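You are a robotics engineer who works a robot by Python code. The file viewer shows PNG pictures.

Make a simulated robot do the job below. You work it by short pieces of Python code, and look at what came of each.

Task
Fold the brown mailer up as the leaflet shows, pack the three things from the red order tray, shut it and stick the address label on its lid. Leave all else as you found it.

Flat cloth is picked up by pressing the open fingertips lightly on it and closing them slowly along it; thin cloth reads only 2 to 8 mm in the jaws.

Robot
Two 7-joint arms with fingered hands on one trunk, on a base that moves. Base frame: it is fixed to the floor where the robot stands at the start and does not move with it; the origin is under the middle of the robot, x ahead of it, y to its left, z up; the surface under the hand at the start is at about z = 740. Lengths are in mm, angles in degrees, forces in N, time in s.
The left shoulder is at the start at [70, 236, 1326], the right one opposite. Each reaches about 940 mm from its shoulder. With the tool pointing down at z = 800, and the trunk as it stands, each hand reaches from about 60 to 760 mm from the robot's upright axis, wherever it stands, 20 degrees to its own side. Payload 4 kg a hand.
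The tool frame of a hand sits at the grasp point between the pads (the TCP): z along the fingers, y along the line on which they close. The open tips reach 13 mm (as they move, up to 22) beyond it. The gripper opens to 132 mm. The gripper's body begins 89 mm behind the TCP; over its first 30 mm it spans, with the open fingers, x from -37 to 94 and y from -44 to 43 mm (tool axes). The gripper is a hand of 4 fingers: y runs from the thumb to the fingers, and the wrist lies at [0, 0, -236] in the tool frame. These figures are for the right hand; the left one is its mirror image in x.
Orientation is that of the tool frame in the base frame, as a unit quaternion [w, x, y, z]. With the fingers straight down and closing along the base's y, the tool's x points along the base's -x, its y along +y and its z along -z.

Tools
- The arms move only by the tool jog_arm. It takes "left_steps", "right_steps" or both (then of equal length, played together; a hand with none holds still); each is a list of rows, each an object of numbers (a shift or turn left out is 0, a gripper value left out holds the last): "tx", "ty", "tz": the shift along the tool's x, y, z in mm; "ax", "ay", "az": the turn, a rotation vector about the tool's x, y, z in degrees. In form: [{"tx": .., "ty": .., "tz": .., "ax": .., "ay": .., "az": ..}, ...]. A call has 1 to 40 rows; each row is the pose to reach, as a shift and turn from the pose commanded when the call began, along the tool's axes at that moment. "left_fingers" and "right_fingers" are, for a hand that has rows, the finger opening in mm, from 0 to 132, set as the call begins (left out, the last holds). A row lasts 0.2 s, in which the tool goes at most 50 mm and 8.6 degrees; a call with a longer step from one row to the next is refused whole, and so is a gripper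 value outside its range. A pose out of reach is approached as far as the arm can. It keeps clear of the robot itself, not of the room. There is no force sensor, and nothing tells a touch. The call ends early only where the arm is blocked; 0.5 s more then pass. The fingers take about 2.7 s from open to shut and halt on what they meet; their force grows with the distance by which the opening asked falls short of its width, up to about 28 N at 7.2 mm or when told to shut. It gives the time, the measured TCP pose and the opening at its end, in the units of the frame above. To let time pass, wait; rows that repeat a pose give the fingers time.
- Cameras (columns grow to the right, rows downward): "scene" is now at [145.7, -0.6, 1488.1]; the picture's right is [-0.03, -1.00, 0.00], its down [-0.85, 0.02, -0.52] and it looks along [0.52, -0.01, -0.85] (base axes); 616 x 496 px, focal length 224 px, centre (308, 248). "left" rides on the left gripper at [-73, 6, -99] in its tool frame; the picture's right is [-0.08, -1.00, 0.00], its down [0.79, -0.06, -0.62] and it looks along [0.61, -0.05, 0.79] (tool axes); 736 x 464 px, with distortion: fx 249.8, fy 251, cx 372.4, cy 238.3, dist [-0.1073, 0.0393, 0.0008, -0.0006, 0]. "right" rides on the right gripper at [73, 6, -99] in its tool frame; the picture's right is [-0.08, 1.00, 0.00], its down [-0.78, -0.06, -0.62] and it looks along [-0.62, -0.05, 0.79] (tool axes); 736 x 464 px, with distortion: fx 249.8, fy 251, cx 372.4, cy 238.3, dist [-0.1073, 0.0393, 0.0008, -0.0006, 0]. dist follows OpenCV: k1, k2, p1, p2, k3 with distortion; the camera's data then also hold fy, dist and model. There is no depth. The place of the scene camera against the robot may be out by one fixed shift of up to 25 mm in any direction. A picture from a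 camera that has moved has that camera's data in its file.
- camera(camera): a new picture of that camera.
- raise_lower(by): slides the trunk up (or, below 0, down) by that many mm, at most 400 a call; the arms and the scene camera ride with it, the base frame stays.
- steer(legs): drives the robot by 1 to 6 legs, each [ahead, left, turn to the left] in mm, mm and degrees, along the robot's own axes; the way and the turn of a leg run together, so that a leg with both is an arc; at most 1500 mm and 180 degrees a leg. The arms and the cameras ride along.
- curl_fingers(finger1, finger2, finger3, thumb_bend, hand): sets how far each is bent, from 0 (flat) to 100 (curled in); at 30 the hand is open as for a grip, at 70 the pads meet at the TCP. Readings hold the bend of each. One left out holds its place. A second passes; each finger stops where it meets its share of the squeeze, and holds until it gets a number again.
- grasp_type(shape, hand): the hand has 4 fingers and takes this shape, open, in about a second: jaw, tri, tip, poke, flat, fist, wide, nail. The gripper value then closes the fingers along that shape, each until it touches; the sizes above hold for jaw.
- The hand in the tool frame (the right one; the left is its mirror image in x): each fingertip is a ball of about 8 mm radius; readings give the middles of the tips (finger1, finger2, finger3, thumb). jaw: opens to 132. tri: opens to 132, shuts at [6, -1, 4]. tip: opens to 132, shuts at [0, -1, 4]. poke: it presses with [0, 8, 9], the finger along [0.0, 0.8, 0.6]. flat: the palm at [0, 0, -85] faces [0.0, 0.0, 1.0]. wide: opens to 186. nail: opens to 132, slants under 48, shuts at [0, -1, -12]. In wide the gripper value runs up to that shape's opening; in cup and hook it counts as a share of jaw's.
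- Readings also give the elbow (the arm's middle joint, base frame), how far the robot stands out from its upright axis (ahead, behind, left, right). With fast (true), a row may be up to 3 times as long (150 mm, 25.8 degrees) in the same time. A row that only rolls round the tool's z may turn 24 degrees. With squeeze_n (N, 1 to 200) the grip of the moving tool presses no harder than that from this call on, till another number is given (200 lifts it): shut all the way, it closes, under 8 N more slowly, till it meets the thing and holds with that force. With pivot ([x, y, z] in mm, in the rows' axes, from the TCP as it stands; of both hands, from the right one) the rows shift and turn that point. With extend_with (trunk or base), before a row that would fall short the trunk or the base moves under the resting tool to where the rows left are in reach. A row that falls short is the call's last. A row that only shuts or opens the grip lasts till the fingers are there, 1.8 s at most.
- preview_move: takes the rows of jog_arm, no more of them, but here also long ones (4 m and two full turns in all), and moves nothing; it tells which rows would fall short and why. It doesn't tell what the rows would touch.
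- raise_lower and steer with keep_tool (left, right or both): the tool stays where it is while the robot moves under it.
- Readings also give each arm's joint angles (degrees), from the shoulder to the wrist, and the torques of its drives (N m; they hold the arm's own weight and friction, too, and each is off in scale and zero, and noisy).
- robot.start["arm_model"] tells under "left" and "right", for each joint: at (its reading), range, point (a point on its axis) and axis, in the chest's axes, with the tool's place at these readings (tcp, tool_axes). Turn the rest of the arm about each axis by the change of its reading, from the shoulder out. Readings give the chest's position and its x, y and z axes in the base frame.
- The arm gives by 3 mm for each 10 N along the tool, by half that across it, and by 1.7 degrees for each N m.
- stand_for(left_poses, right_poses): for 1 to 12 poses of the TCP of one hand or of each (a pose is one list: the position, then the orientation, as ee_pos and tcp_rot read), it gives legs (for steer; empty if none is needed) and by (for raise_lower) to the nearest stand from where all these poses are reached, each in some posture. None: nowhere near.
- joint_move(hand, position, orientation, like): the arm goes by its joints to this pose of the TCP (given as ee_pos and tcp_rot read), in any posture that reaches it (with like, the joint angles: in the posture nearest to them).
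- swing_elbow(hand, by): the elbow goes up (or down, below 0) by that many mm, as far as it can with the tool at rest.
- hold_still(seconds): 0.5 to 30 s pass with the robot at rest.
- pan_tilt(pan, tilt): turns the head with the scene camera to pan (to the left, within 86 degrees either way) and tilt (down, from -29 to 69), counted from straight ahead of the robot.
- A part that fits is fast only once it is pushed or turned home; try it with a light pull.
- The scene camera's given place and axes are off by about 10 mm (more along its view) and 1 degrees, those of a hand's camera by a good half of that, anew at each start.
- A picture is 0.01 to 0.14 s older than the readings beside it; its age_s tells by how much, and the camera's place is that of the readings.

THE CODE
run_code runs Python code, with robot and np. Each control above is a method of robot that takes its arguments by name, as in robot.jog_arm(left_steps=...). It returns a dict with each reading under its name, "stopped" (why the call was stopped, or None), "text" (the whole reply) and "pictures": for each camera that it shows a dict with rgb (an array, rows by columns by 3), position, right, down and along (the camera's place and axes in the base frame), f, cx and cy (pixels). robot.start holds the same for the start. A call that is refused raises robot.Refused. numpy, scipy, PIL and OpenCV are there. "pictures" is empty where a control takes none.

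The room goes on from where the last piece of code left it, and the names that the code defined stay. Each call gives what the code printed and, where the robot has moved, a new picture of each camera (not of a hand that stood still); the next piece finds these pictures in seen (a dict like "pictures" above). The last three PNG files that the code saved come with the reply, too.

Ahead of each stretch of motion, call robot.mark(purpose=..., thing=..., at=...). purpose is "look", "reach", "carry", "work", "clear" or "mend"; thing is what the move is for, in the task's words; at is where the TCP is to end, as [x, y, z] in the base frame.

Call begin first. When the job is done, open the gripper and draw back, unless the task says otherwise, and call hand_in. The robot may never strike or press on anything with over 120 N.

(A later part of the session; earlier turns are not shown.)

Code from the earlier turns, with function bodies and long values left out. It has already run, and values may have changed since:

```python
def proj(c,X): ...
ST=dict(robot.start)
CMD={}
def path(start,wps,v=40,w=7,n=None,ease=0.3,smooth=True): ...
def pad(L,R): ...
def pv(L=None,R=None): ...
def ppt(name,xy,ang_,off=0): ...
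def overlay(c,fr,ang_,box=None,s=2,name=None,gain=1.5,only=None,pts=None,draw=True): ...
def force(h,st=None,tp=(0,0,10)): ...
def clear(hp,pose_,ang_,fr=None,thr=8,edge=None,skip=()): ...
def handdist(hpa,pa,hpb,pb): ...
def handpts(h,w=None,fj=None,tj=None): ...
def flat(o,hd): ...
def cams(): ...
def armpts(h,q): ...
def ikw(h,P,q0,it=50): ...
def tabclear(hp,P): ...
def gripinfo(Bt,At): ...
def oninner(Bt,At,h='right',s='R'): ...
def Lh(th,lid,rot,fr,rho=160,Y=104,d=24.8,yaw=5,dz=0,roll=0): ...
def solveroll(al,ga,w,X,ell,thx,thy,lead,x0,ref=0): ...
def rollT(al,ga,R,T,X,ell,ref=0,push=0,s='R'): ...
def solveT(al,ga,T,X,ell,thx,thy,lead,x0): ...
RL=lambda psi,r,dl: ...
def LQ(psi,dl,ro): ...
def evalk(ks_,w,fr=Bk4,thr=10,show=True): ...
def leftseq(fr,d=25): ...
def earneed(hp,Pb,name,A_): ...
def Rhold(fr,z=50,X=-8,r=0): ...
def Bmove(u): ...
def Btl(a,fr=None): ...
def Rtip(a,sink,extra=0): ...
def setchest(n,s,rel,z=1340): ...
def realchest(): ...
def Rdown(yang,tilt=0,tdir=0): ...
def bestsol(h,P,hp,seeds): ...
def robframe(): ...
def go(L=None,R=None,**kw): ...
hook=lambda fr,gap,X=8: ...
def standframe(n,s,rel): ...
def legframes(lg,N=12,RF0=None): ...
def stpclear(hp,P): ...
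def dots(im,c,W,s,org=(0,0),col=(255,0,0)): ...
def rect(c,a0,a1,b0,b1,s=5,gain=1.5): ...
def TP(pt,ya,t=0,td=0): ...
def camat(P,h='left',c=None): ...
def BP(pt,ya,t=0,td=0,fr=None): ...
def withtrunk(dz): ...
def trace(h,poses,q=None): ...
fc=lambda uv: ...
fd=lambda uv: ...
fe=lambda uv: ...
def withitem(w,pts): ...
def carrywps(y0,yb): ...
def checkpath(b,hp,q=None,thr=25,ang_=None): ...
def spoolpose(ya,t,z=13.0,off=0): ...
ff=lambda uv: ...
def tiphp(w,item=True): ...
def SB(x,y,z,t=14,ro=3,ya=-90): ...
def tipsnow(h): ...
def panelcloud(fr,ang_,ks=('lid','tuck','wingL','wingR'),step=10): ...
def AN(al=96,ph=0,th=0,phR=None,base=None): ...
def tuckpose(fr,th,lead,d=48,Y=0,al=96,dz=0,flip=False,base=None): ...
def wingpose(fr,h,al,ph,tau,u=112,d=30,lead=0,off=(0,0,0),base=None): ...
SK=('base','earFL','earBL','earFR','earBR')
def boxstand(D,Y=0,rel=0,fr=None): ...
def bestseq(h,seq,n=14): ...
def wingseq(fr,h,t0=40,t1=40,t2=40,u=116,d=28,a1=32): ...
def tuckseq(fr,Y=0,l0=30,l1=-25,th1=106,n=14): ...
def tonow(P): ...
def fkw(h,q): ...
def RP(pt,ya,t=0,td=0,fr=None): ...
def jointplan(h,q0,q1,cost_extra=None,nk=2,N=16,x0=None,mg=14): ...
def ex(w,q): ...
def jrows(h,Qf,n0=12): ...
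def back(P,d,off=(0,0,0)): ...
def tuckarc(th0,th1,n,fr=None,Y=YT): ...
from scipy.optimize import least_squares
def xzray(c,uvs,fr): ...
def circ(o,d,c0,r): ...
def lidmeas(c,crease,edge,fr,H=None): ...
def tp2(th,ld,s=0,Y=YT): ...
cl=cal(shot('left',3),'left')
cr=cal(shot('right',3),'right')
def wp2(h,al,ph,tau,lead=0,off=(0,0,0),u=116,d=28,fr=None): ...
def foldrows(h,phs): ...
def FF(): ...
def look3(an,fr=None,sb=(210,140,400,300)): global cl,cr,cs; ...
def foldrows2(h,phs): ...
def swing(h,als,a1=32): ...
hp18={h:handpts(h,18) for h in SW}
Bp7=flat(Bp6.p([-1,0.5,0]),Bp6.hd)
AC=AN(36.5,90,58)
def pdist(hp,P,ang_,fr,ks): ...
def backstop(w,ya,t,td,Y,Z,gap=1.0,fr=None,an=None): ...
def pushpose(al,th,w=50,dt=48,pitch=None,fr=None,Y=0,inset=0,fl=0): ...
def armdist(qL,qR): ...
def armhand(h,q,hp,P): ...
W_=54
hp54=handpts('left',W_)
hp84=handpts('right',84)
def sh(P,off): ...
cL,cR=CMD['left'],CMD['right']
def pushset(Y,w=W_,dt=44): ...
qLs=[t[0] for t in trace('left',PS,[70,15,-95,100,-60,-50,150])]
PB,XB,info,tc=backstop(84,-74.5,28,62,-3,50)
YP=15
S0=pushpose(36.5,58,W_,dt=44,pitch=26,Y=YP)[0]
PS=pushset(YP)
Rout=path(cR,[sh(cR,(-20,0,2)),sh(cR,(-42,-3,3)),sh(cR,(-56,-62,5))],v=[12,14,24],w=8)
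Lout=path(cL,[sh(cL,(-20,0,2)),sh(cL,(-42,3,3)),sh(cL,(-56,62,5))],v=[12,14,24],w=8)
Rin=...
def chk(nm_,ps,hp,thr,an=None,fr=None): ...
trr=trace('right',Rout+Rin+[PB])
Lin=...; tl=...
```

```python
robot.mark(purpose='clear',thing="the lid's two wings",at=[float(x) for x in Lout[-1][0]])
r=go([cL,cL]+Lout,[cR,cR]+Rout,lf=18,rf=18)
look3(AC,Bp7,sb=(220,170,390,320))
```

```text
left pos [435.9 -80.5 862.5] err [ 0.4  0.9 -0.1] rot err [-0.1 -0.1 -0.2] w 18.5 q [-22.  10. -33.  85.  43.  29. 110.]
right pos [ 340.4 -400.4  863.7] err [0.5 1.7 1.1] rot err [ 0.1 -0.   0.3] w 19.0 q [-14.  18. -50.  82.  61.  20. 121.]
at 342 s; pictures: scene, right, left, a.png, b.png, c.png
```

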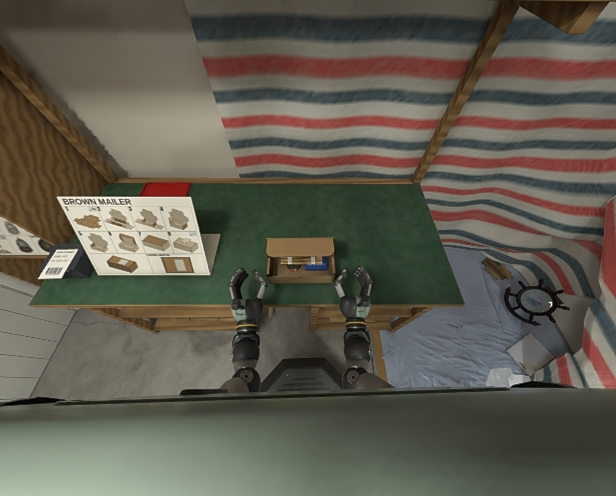

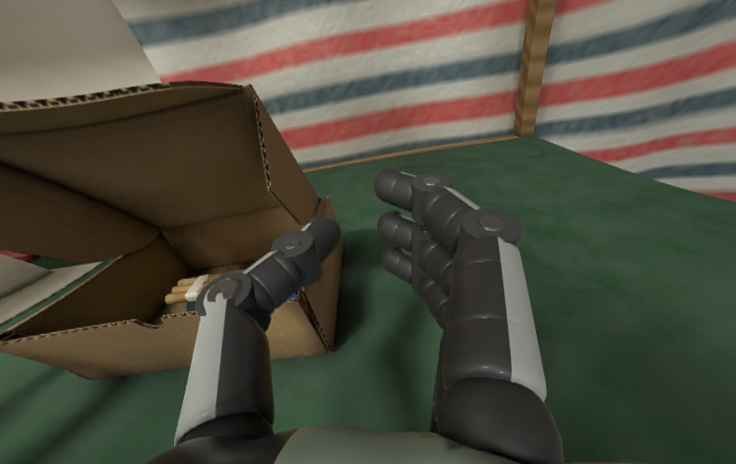

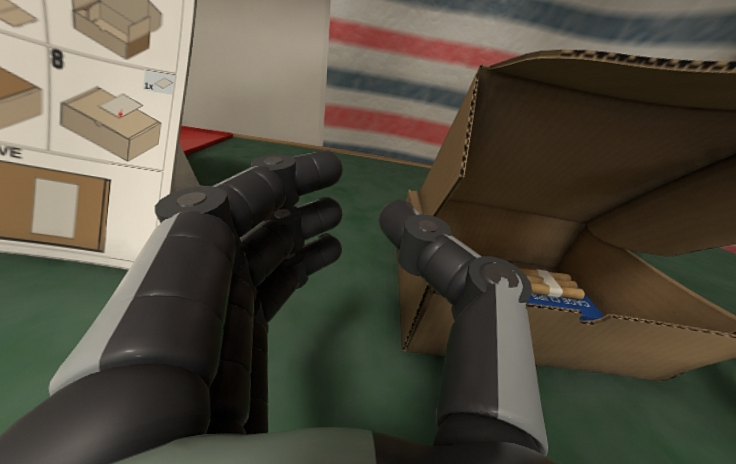

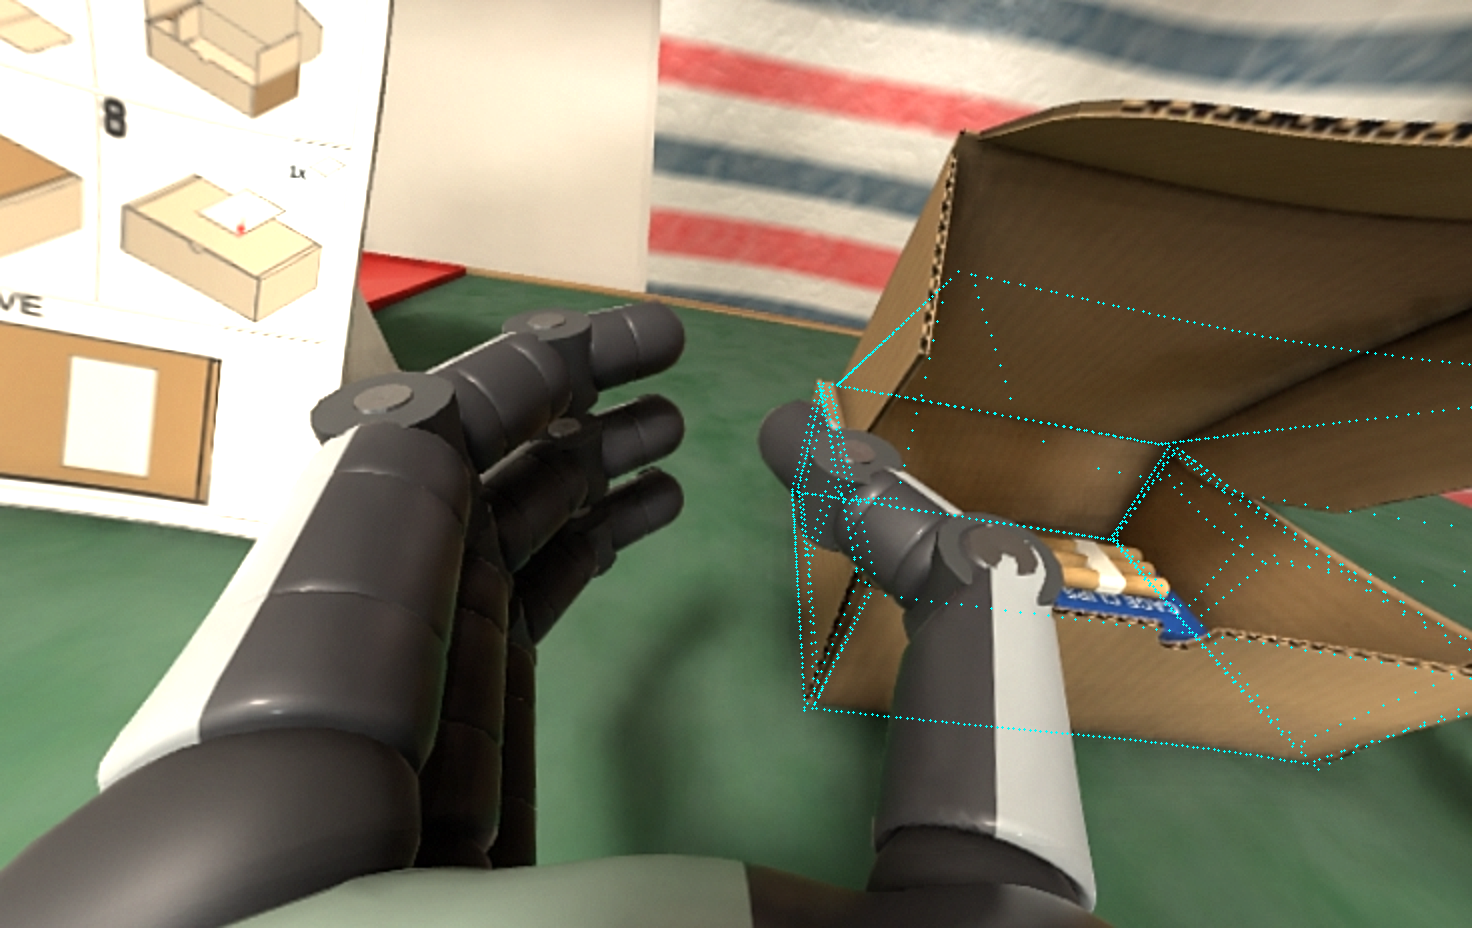

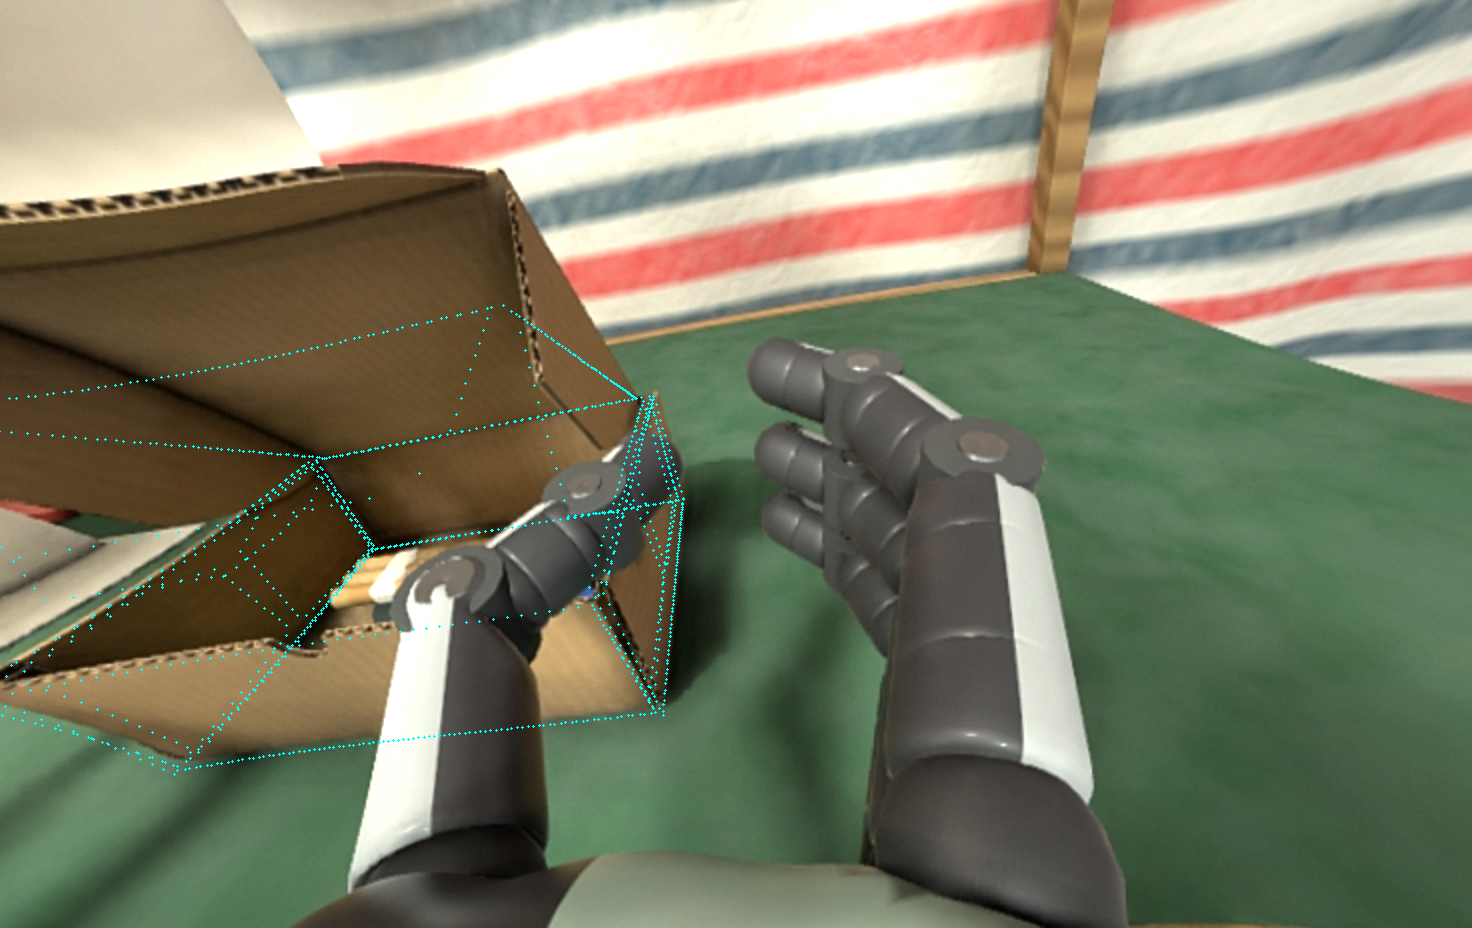

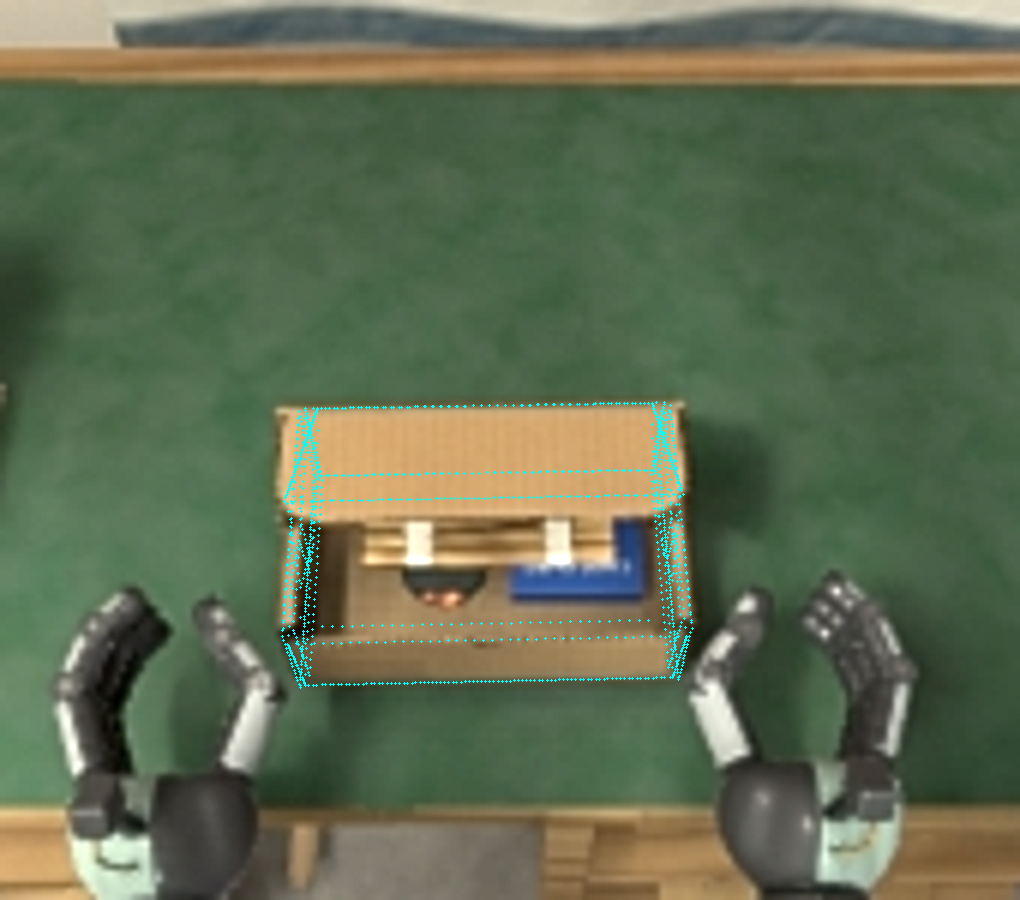

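```python
obs=[(cl,'lid',(302,107),(963,132)),(cl,'wingL',(272.8,173.4),(925,352)),(cl,'wingR',(217.9,-173.6),(1345,512)),(cr,'lid',(302,-107),(499,170)),(cr,'wingR',(272.8,-173.4),(540,382)),(cr,'wingL',(217.9,173.6),(150,528)),(cl,'tuck',(369,86),(1125,106)),(cr,'tuck',(369,-86),(340,172))]
def res(x):
    a=AN(x[0],x[1],x[3],x[2]); return np.concatenate([proj(c,Bp7.p(ppt(k,xy,a)))-np.array(uv)/2 for c,k,xy,uv in obs])
s=least_squares(res,[57,88,88,58]); print(s.x.round(1),res(s.x).round(1)); AC=AN(s.x[0],s.x[1],s.x[3],s.x[2])
overlay(cl,Bp7,AC,name='a.png',gain=2.4,box=(380,30,736,400),s=4); overlay(cr,Bp7,AC,name='b.png',gain=2.4,box=(0,60,360,400),s=4);
```

```text
[58.9 86.5 85.4 58.5] [ -2.7  -3.7  -1.4  -9.4  -6.3  -4.2   3.   -4.4   1.9 -10.9   5.3  -3.7  14.1   9.1 -13.2   5.1]
at 342 s; pictures: a.png, b.png
```

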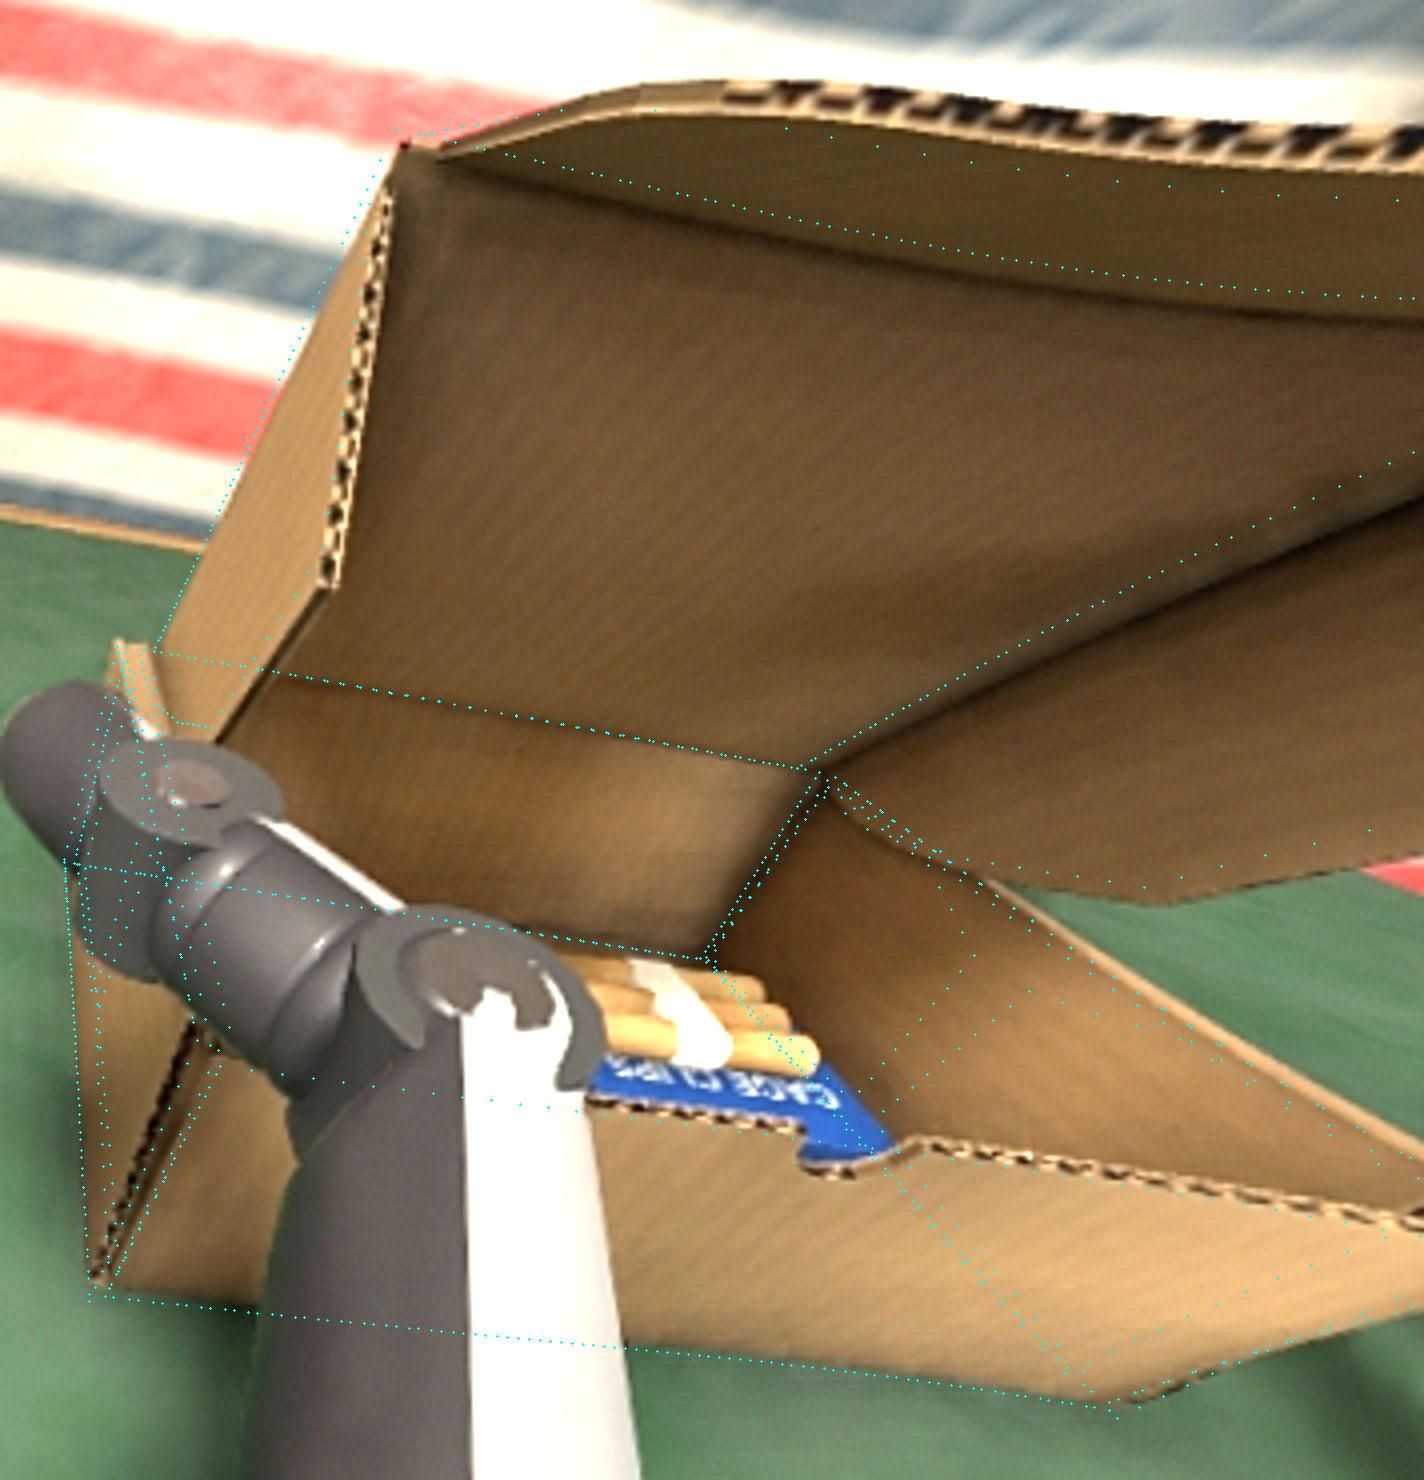

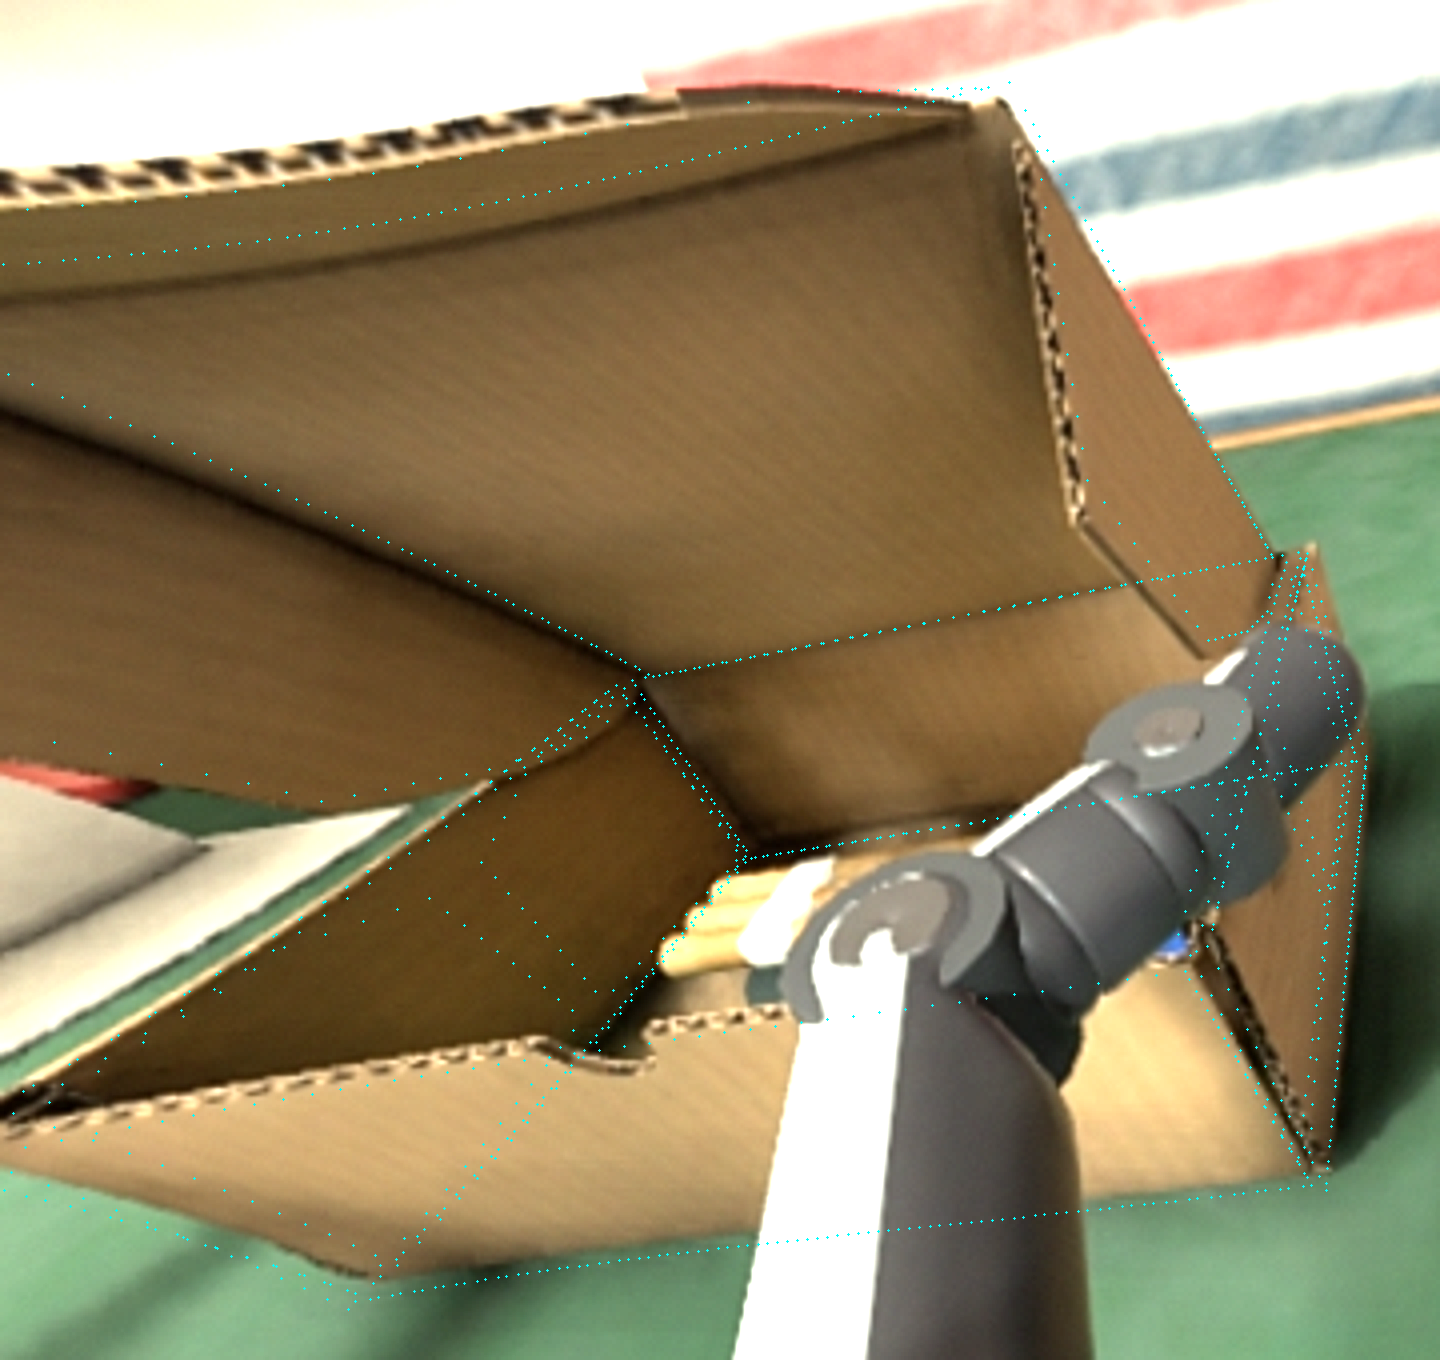

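```python
def res(x):
    a=AN(x[0],x[1],x[3],x[2]); fr=flat(Bp7.p([x[4],x[5],0]),Bp7.hd+x[6]); out=[proj(c,fr.p(ppt(k,xy,a)))-np.array(uv)/2 for c,k,xy,uv in obs[:6]]
    out+=[proj(c,fr.p(ppt(k,xy,a,off=of)))-np.array(uv) for c,k,xy,uv,of in ((cl,'base',(-77,118.3),(380+93/4,30+1288/4),-1.3),(cr,'base',(-77,-118.3),(1328/4,60+1172/4),-1.3),(cl,'base',(-77,-118.3),(380+1115/4,30+1404/4),-1.3),(cr,'base',(-77,118.3),(368/4,60+1274/4),-1.3),(cl,'lid',(152,-107),(380+815/4,30+772/4),0),(cr,'lid',(152,107),(645/4,60+682/4),0))]
    for c,uv in ((cl,(380+1100/4,30+128/4)),(cr,(300/4,60+150/4))):
        E=proj(c,fr.p(ppt('tuck',np.array([(369,y) for y in np.linspace(-86,86,400)]),a))); out.append([np.linalg.norm(E-uv,axis=1).min()*0.5])
    return np.concatenate(out)
s=least_squares(res,[57,88,88,54,0,0,0]); x=s.x; print(x.round(1),res(x).round(1)); AC=AN(x[0],x[1],x[3],x[2]); Bp8=flat(Bp7.p([x[4],x[5],0]),Bp7.hd+x[6]); AL1,TH1=x[0],x[3]
seqA=[(AL1,TH1),(52,61),(47,69),(43,77),(40,86),(38,95),(36.5,104)]
for al,th in seqA:
    P=pushpose(al,th,W_,44,pitch=22,fr=Bp8,Y=YP)[0]; print(round(al),round(th),Bp8.inv(P[0]).round(0),clear(hp54,P,AN(al,90,th),Bp8,thr=25,skip=SK))
print([pushpose(al,104,W_,44,fr=Bp8)[1] for al in (36.5,30,25,21)])
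for t,td,ya in ((28,62,-74.5),(27,72,-76),(26,80,-77)):
    P,X,info,tc=backstop(84,ya,t,td,-3,50,fr=Bp8,an=AN(36,90,90)); q,e,a=ikw('right',P,[35,-7,-5,42,-32,-58,112],40)
    print(t,td,round(X),info['f3'],info['th'],q.round(0),round(e),[clear(hp84,P,AN(al,90,60),Bp8,thr=30,skip=SK+('back','sideR','spineR','innerR')).split('table')[0] for al in (57,50,44)])
```

```text
[56.9 85.3 85.3 51.9 -0.5 -0.8 -0.4] [-0.8  1.1 -4.  -2.2 -6.1 -0.   2.6  0.   3.6 -3.2  7.1 -0.9 -0.8  2.9  0.2  5.7  0.1  4.7 -1.7  7.8 -2.8 -0.2  3.  -1.6  0.6  0.6]
57 52 [-12.  15. 233.] tuck:th.0tip -0-
52 61 [-25.  15. 215.] tuck:th.0tip 0-
47 69 [-34.  15. 196.] lid:f1.0tip 19-, tuck:th.0tip -0-
43 77 [-40.  15. 180.] lid:f1.0tip 14-, tuck:th.0tip -0-
40 86 [-41.  15. 165.] lid:f1.0tip 10-, tuck:th.0tip 0-
38 95 [-39.  15. 154.] lid:f1.0tip 7-, tuck:th.0tip 0-
36 104 [-35.  15. 146.] lid:f1.0tip 5-, tuck:th.0tip -0-
[np.float64(15.0), np.float64(21.5), np.float64(26.5), np.float64(30.5)]
28 62 113 (np.float64(1.1), [94.0, -77.0, 79.0]) (np.float64(1.2), [92.0, 42.0, 83.0]) [ 33.  -7.  -3.  44. -35. -56. 113.] 0 ['lid:block -11-, tuck:wrist 29-, wingR:body 20+, ', 'lid:block -1-, wingR:f3.2 21+, ', 'lid:f3.2 1-, wingR:f3.2 21+, ']
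27 72 111 (np.float64(1.0), [94.0, -77.0, 79.0]) (np.float64(2.5), [94.0, 42.0, 81.0]) [ 38.  -8.   2.  36. -35. -59. 112.] 0 ['lid:block -3-, wingR:f3.2 21+, ', 'lid:f3.2 1-, wingR:f3.2 21+, ', 'lid:f3.2 1-, wingR:f3.2 21+, ']
26 80 108 (np.float64(1.0), [94.0, -77.0, 80.0]) (np.float64(2.8), [94.0, 42.0, 82.0]) [ 42.  -9.   5.  29. -33. -61. 109.] 0 ['lid:f3.2 1-, wingR:f3.2 21+, ', 'lid:f3.2 1-, wingR:f3.2 21+, ', 'lid:f3.2 1-, wingR:f3.2 21+, ']
at 342 s; pictures: none, as the robot has not moved
```

```python
PB,XB,info,tc=backstop(84,-75.2,27,72,-3,50,fr=Bp8,an=AN(36,90,90)); print(info)
def sh(P,off): return (P[0]+Bp8.R@np.array(off,float),P[1])
PA=[pushpose(al,th,W_,44,pitch=pt,fr=Bp8,Y=YP)[0] for (al,th),pt in zip(seqA,(30,28,26,24,22,19,15.5))]
Rin=path(CMD['right'],[BP([-55,-240,165],-86,70,3,Bp8),BP([90,-195,160],-78,42,38,Bp8),sh(PB,(30,-50,42)),sh(PB,(24,-8,12))],v=[34,40,34,22],w=8.2)
Lin=path(CMD['left'],[BP([-85,190,190],75,72,-5,Bp8),BP([-50,100,272],30,46,-15,Bp8),sh(PA[0],(-2,5,22))],v=[34,36,30],w=8.2,n=len(Rin))
chk('R',Rin,hp84,22,AC,Bp8); chk('L',Lin,hp54,22,AC,Bp8)
print(len(Lin),len(Rin),pv(Lin+PA+pushset(YP)[3:],Rin+[PB]))
a,b=pad(Lin+PA,Rin); tl=trace('left',a); trr=trace('right',b); print(tl[::3]); print(trr[::4])
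print([handdist(hp54,x,hp84,y) for x,y in zip(a,b)][10::2]); print([armhand('right',q[0],hp54,x) for x,q in zip(a,trr)][10::2],[armdist(p[0],q[0]) for p,q in zip(tl,trr)][10::3])
```

```text
{'f3': (np.float64(1.1), [94.0, -77.0, 79.0]), 'th': (np.float64(1.0), [93.0, 41.0, 81.0]), 'block': 24, 'body': 24, 'wrist': 54}
   L [-17.  20. 260.] tuck:th.0tip 22-
18 18 every row is in reach
[([-24, 15, -34, 92, 41, 21, 107], 38, 0), ([-26, 30, -36, 114, 38, -7, 97], 30, 0), ([-19, 42, -39, 128, 33, -33, 88], 16, 0), ([-3, 42, -41, 135, 15, -61, 85], 9, 0), ([0, 12, -20, 129, -36, -82, 83], 15, 0), ([9, 5, -28, 120, -29, -96, 65], 19, 0), ([17, 7, -38, 111, -20, -97, 59], 18, 0), ([13, 8, -39, 107, -15, -94, 55], 21, 0), ([12, 1, -33, 98, -12, -94, 45], 21, 0)]
[([-17, 22, -45, 92, 53, 13, 115], 31, 0), ([-18, 42, -33, 116, 27, -25, 120], 28, 0), ([11, 19, -1, 91, -56, -42, 144], 28, 0), ([34, -2, 9, 53, -54, -64, 122], 21, 0), ([44, -7, 5, 30, -34, -59, 108], 16, 0), ([44, -9, 5, 28, -31, -59, 105], 14, 0), ([43, -9, 6, 29, -30, -59, 104], 14, 0)]
['th.0tip/th.2 248', 'f1.0tip/th.2 195', 'f1.0tip/body 149', 'f1.0tip/wrist 103', 'f1.0tip/wrist 74', 'f1.0tip/body 77', 'f1.1/body 73', 'f1.1/body 62']
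[(291, 'wrist', 'cam'), (204, 'fore', 'cam'), (124, 'fore', 'cam'), (67, 'fore', 'cam'), (35, 'fore', 'cam'), (35, 'fore', 'cam'), (43, 'fore', 'cam'), (49, 'fore', 'cam')] [(326, 'wrist', 'upper'), (211, 'wrist2', 'upper'), (128, 'wrist2', 'fore'), (92, 'wrist2', 'fore'), (85, 'wrist2', 'fore')]
at 342 s; pictures: scene
```

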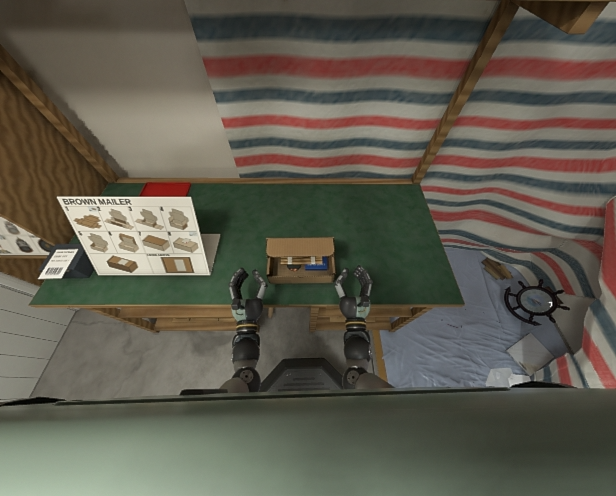

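```python
robot.mark(purpose='reach',thing="the mailer's lid and tuck flap",at=[float(x) for x in PA[0][0]])
r=go(Lin,Rin,lf=W_,rf=84)
look3(AC,Bp8,sb=(220,150,400,320))
print(armdist(ST['left_joint angles'],ST['right_joint angles']),armhand('right',ST['right_joint angles'],hp54,CMD['left']),ST['left_fingertips'],ST['right_fingertips'])
```

```text
left pos [ 464.4 -242.7 1001. ] err [1.4 0.8 0.7] rot err [-0.3  0.  -0.2] w 53.6 q [  15.    3.  -32.  115.  -30. -101.   61.]
right pos [ 601.2 -316.7  802.3] err [ 3.1  0.5 -0.3] rot err [-0.2  0.2 -0.2] w 81.9 q [ 56.  -3. -29.  12. -50. -30. 138.]
(107, 'wrist2', 'fore') (57, 'fore', 'cam') [[-23.0, 34.6, 5.2], [0.1, 35.2, 4.7], [23.0, 34.3, 4.7], [-0.2, -35.2, 3.5]] [[22.9, 50.2, 6.2], [-0.2, 50.0, 4.4], [-23.0, 50.0, 4.6], [-0.2, -51.3, 3.5]]
at 346 s; pictures: scene, right, left, a.png, b.png, c.png
```

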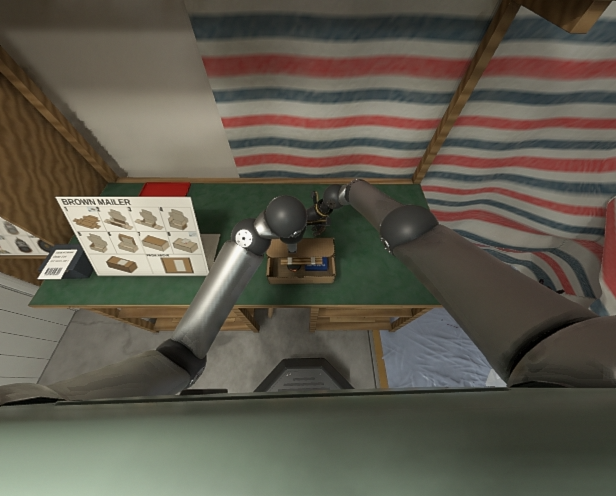

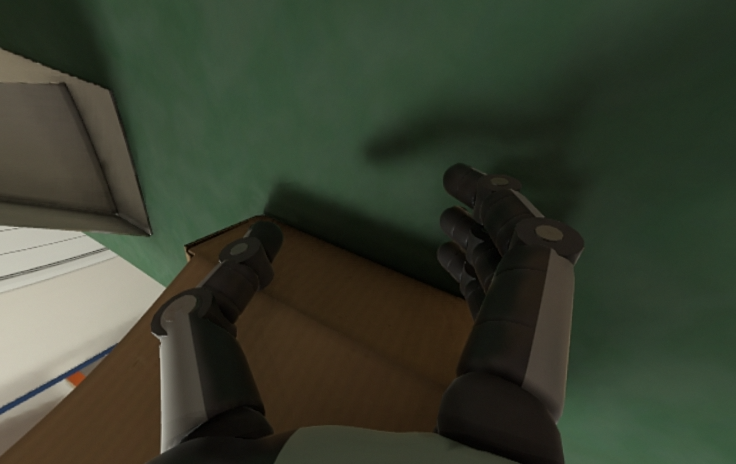

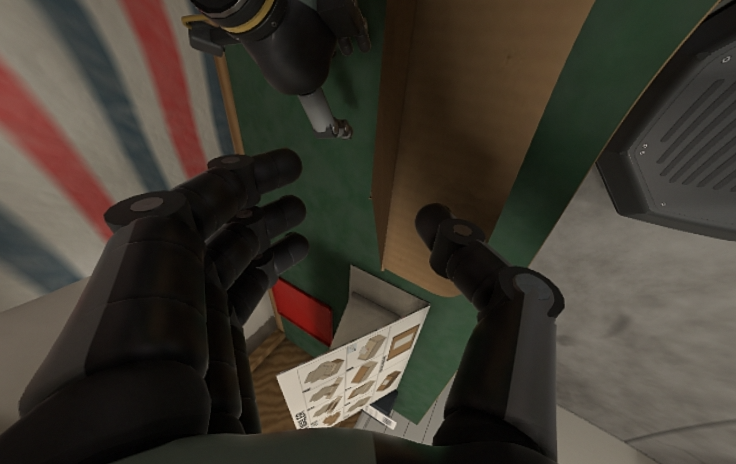

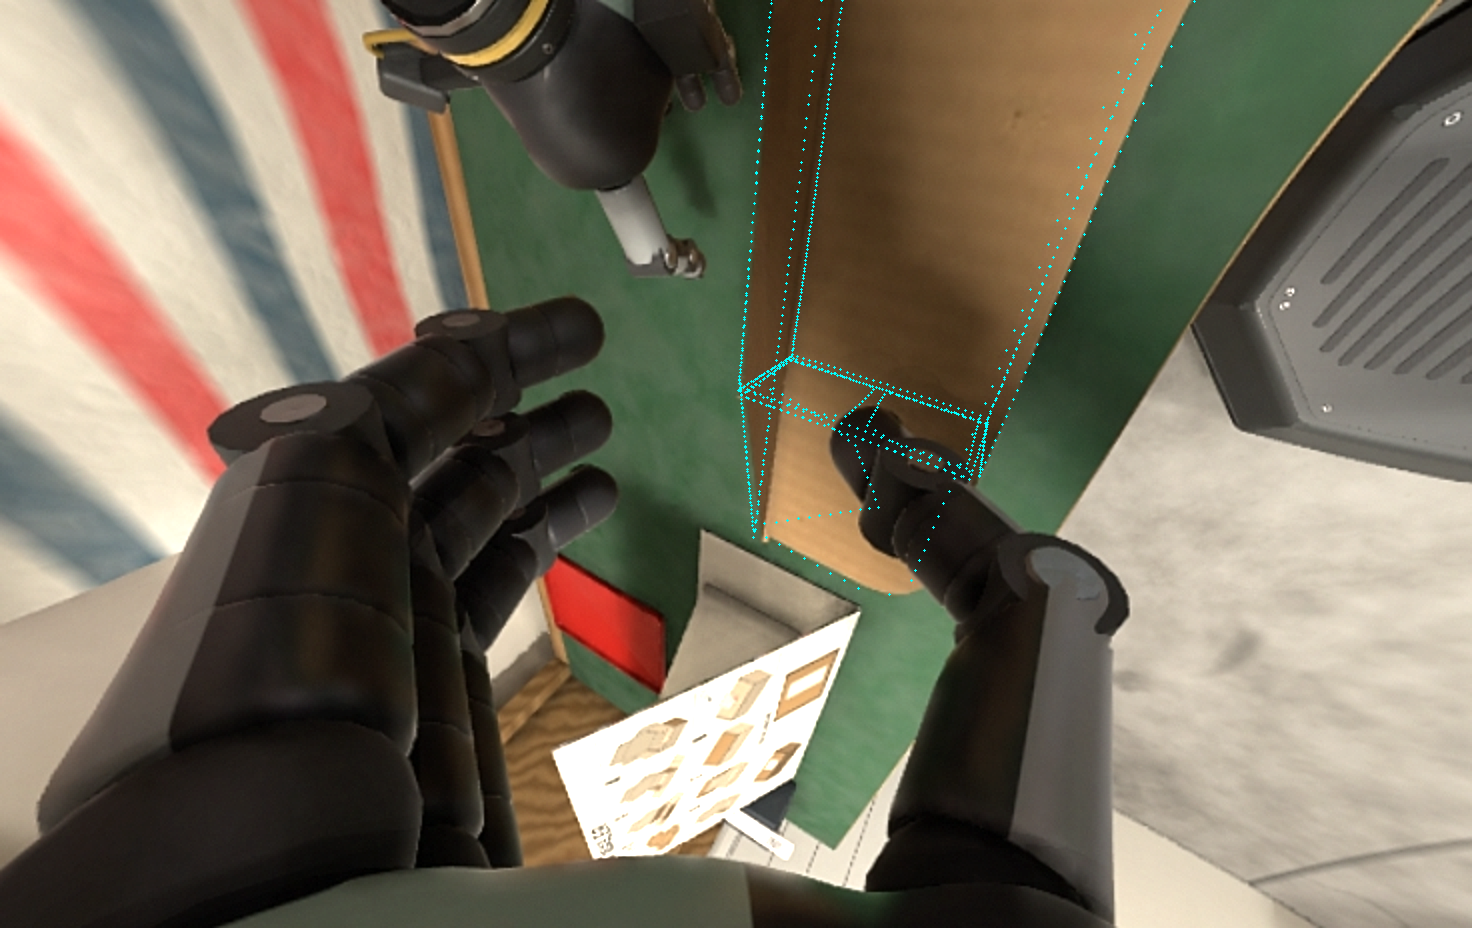

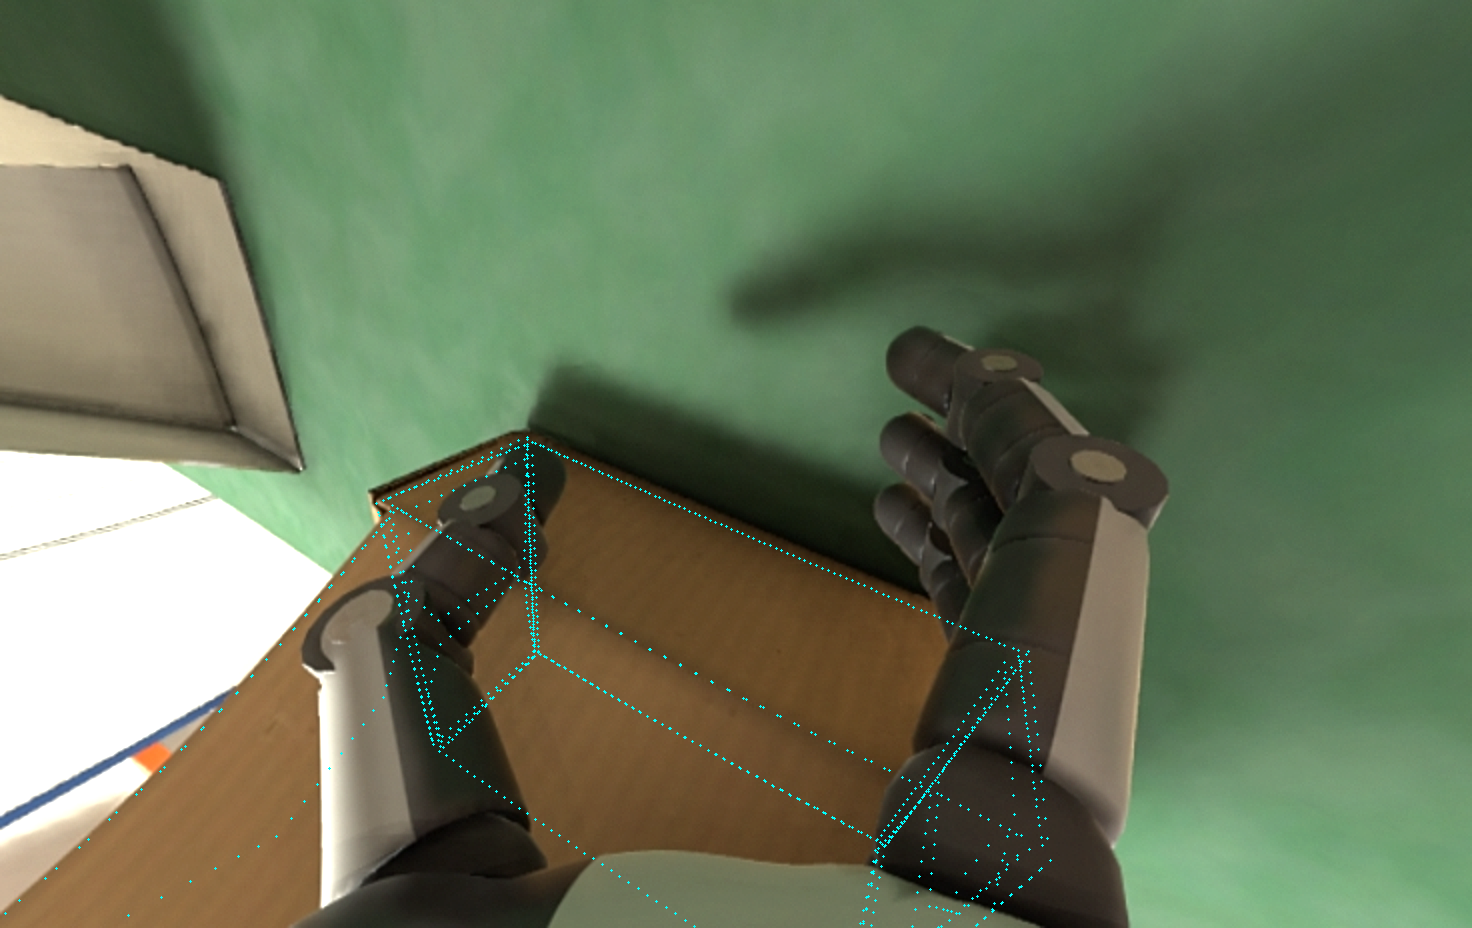

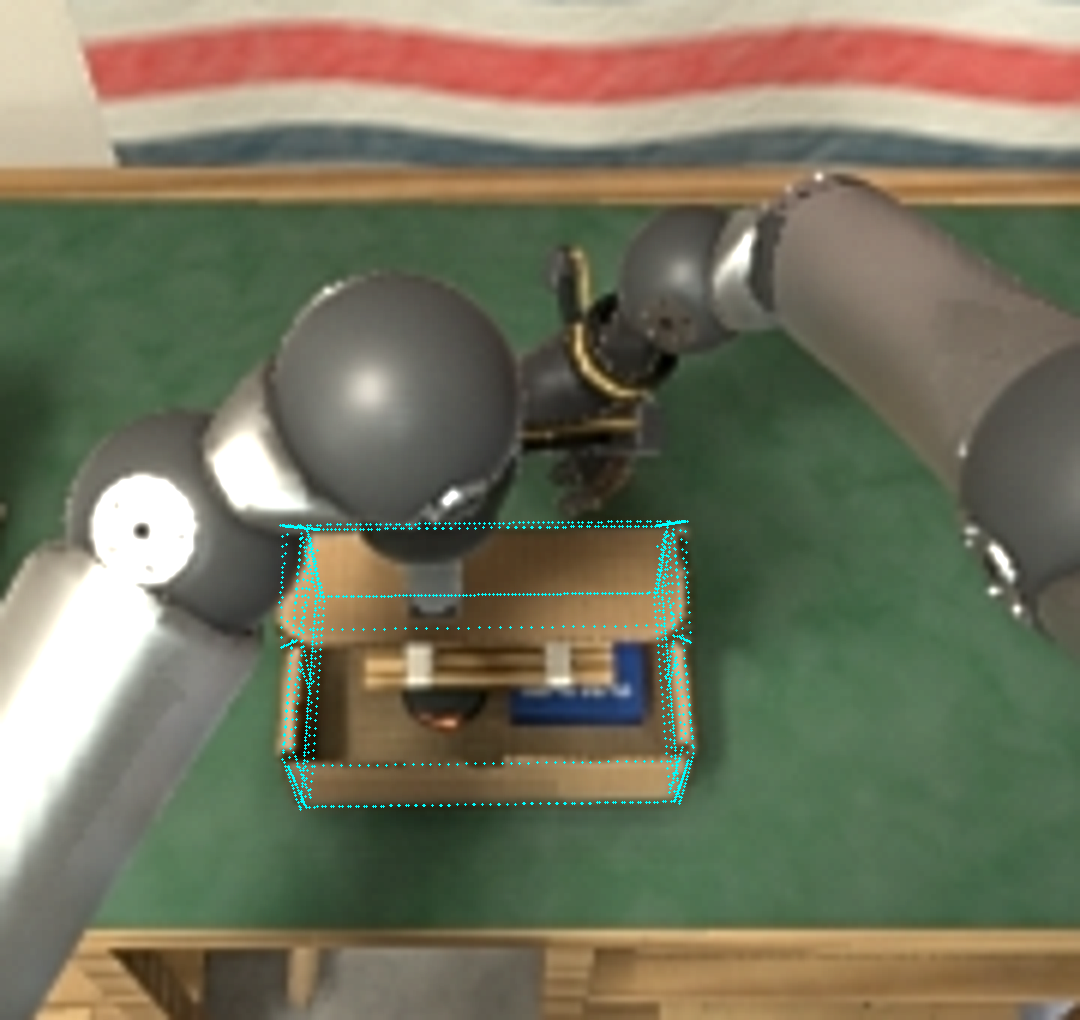

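```python
f0={h:force(h)[0] for h in ('left','right')}
robot.mark(purpose='work',thing="shut the mailer's lid with the tuck inside",at=[float(x) for x in pushpose(21,103,W_,44,fr=Bp8,Y=YP)[0][0]])
L1=path(CMD['left'],PA[:4],v=[14,11,11,11],w=6,ease=0.2)
R1=path(CMD['right'],[sh(PB,(12,-2,3)),sh(PB,(1,0,0))],n=len(L1),ease=0.2)
r=go(L1,R1); print(FF(),ST['left_fingertips'])
look3(AN(43,88,77),Bp8,sb=(220,150,400,320))
```

```text
left pos [ 439.4 -239.9  921.5] err [0.4 1.6 0. ] rot err [0.  0.2 0.1] w 54.5 q [ 12.   6. -36. 108. -28. -95.  64.]
right pos [ 578.4 -299.7  790.8] err [-0.   3.1  0.2] rot err [-0.1  0.  -0.1] w 81.9 q [ 46.   1. -30.  32. -53. -36. 147.]
{'left': [-0.8, -0.5, 0.4], 'right': [0.3, 1.8, -2.8]} [[-23.0, 34.6, 5.2], [0.1, 35.2, 4.7], [23.0, 34.3, 4.7], [0.6, -36.8, 3.7]]
at 349 s; pictures: scene, right, left, a.png, b.png, c.png
```

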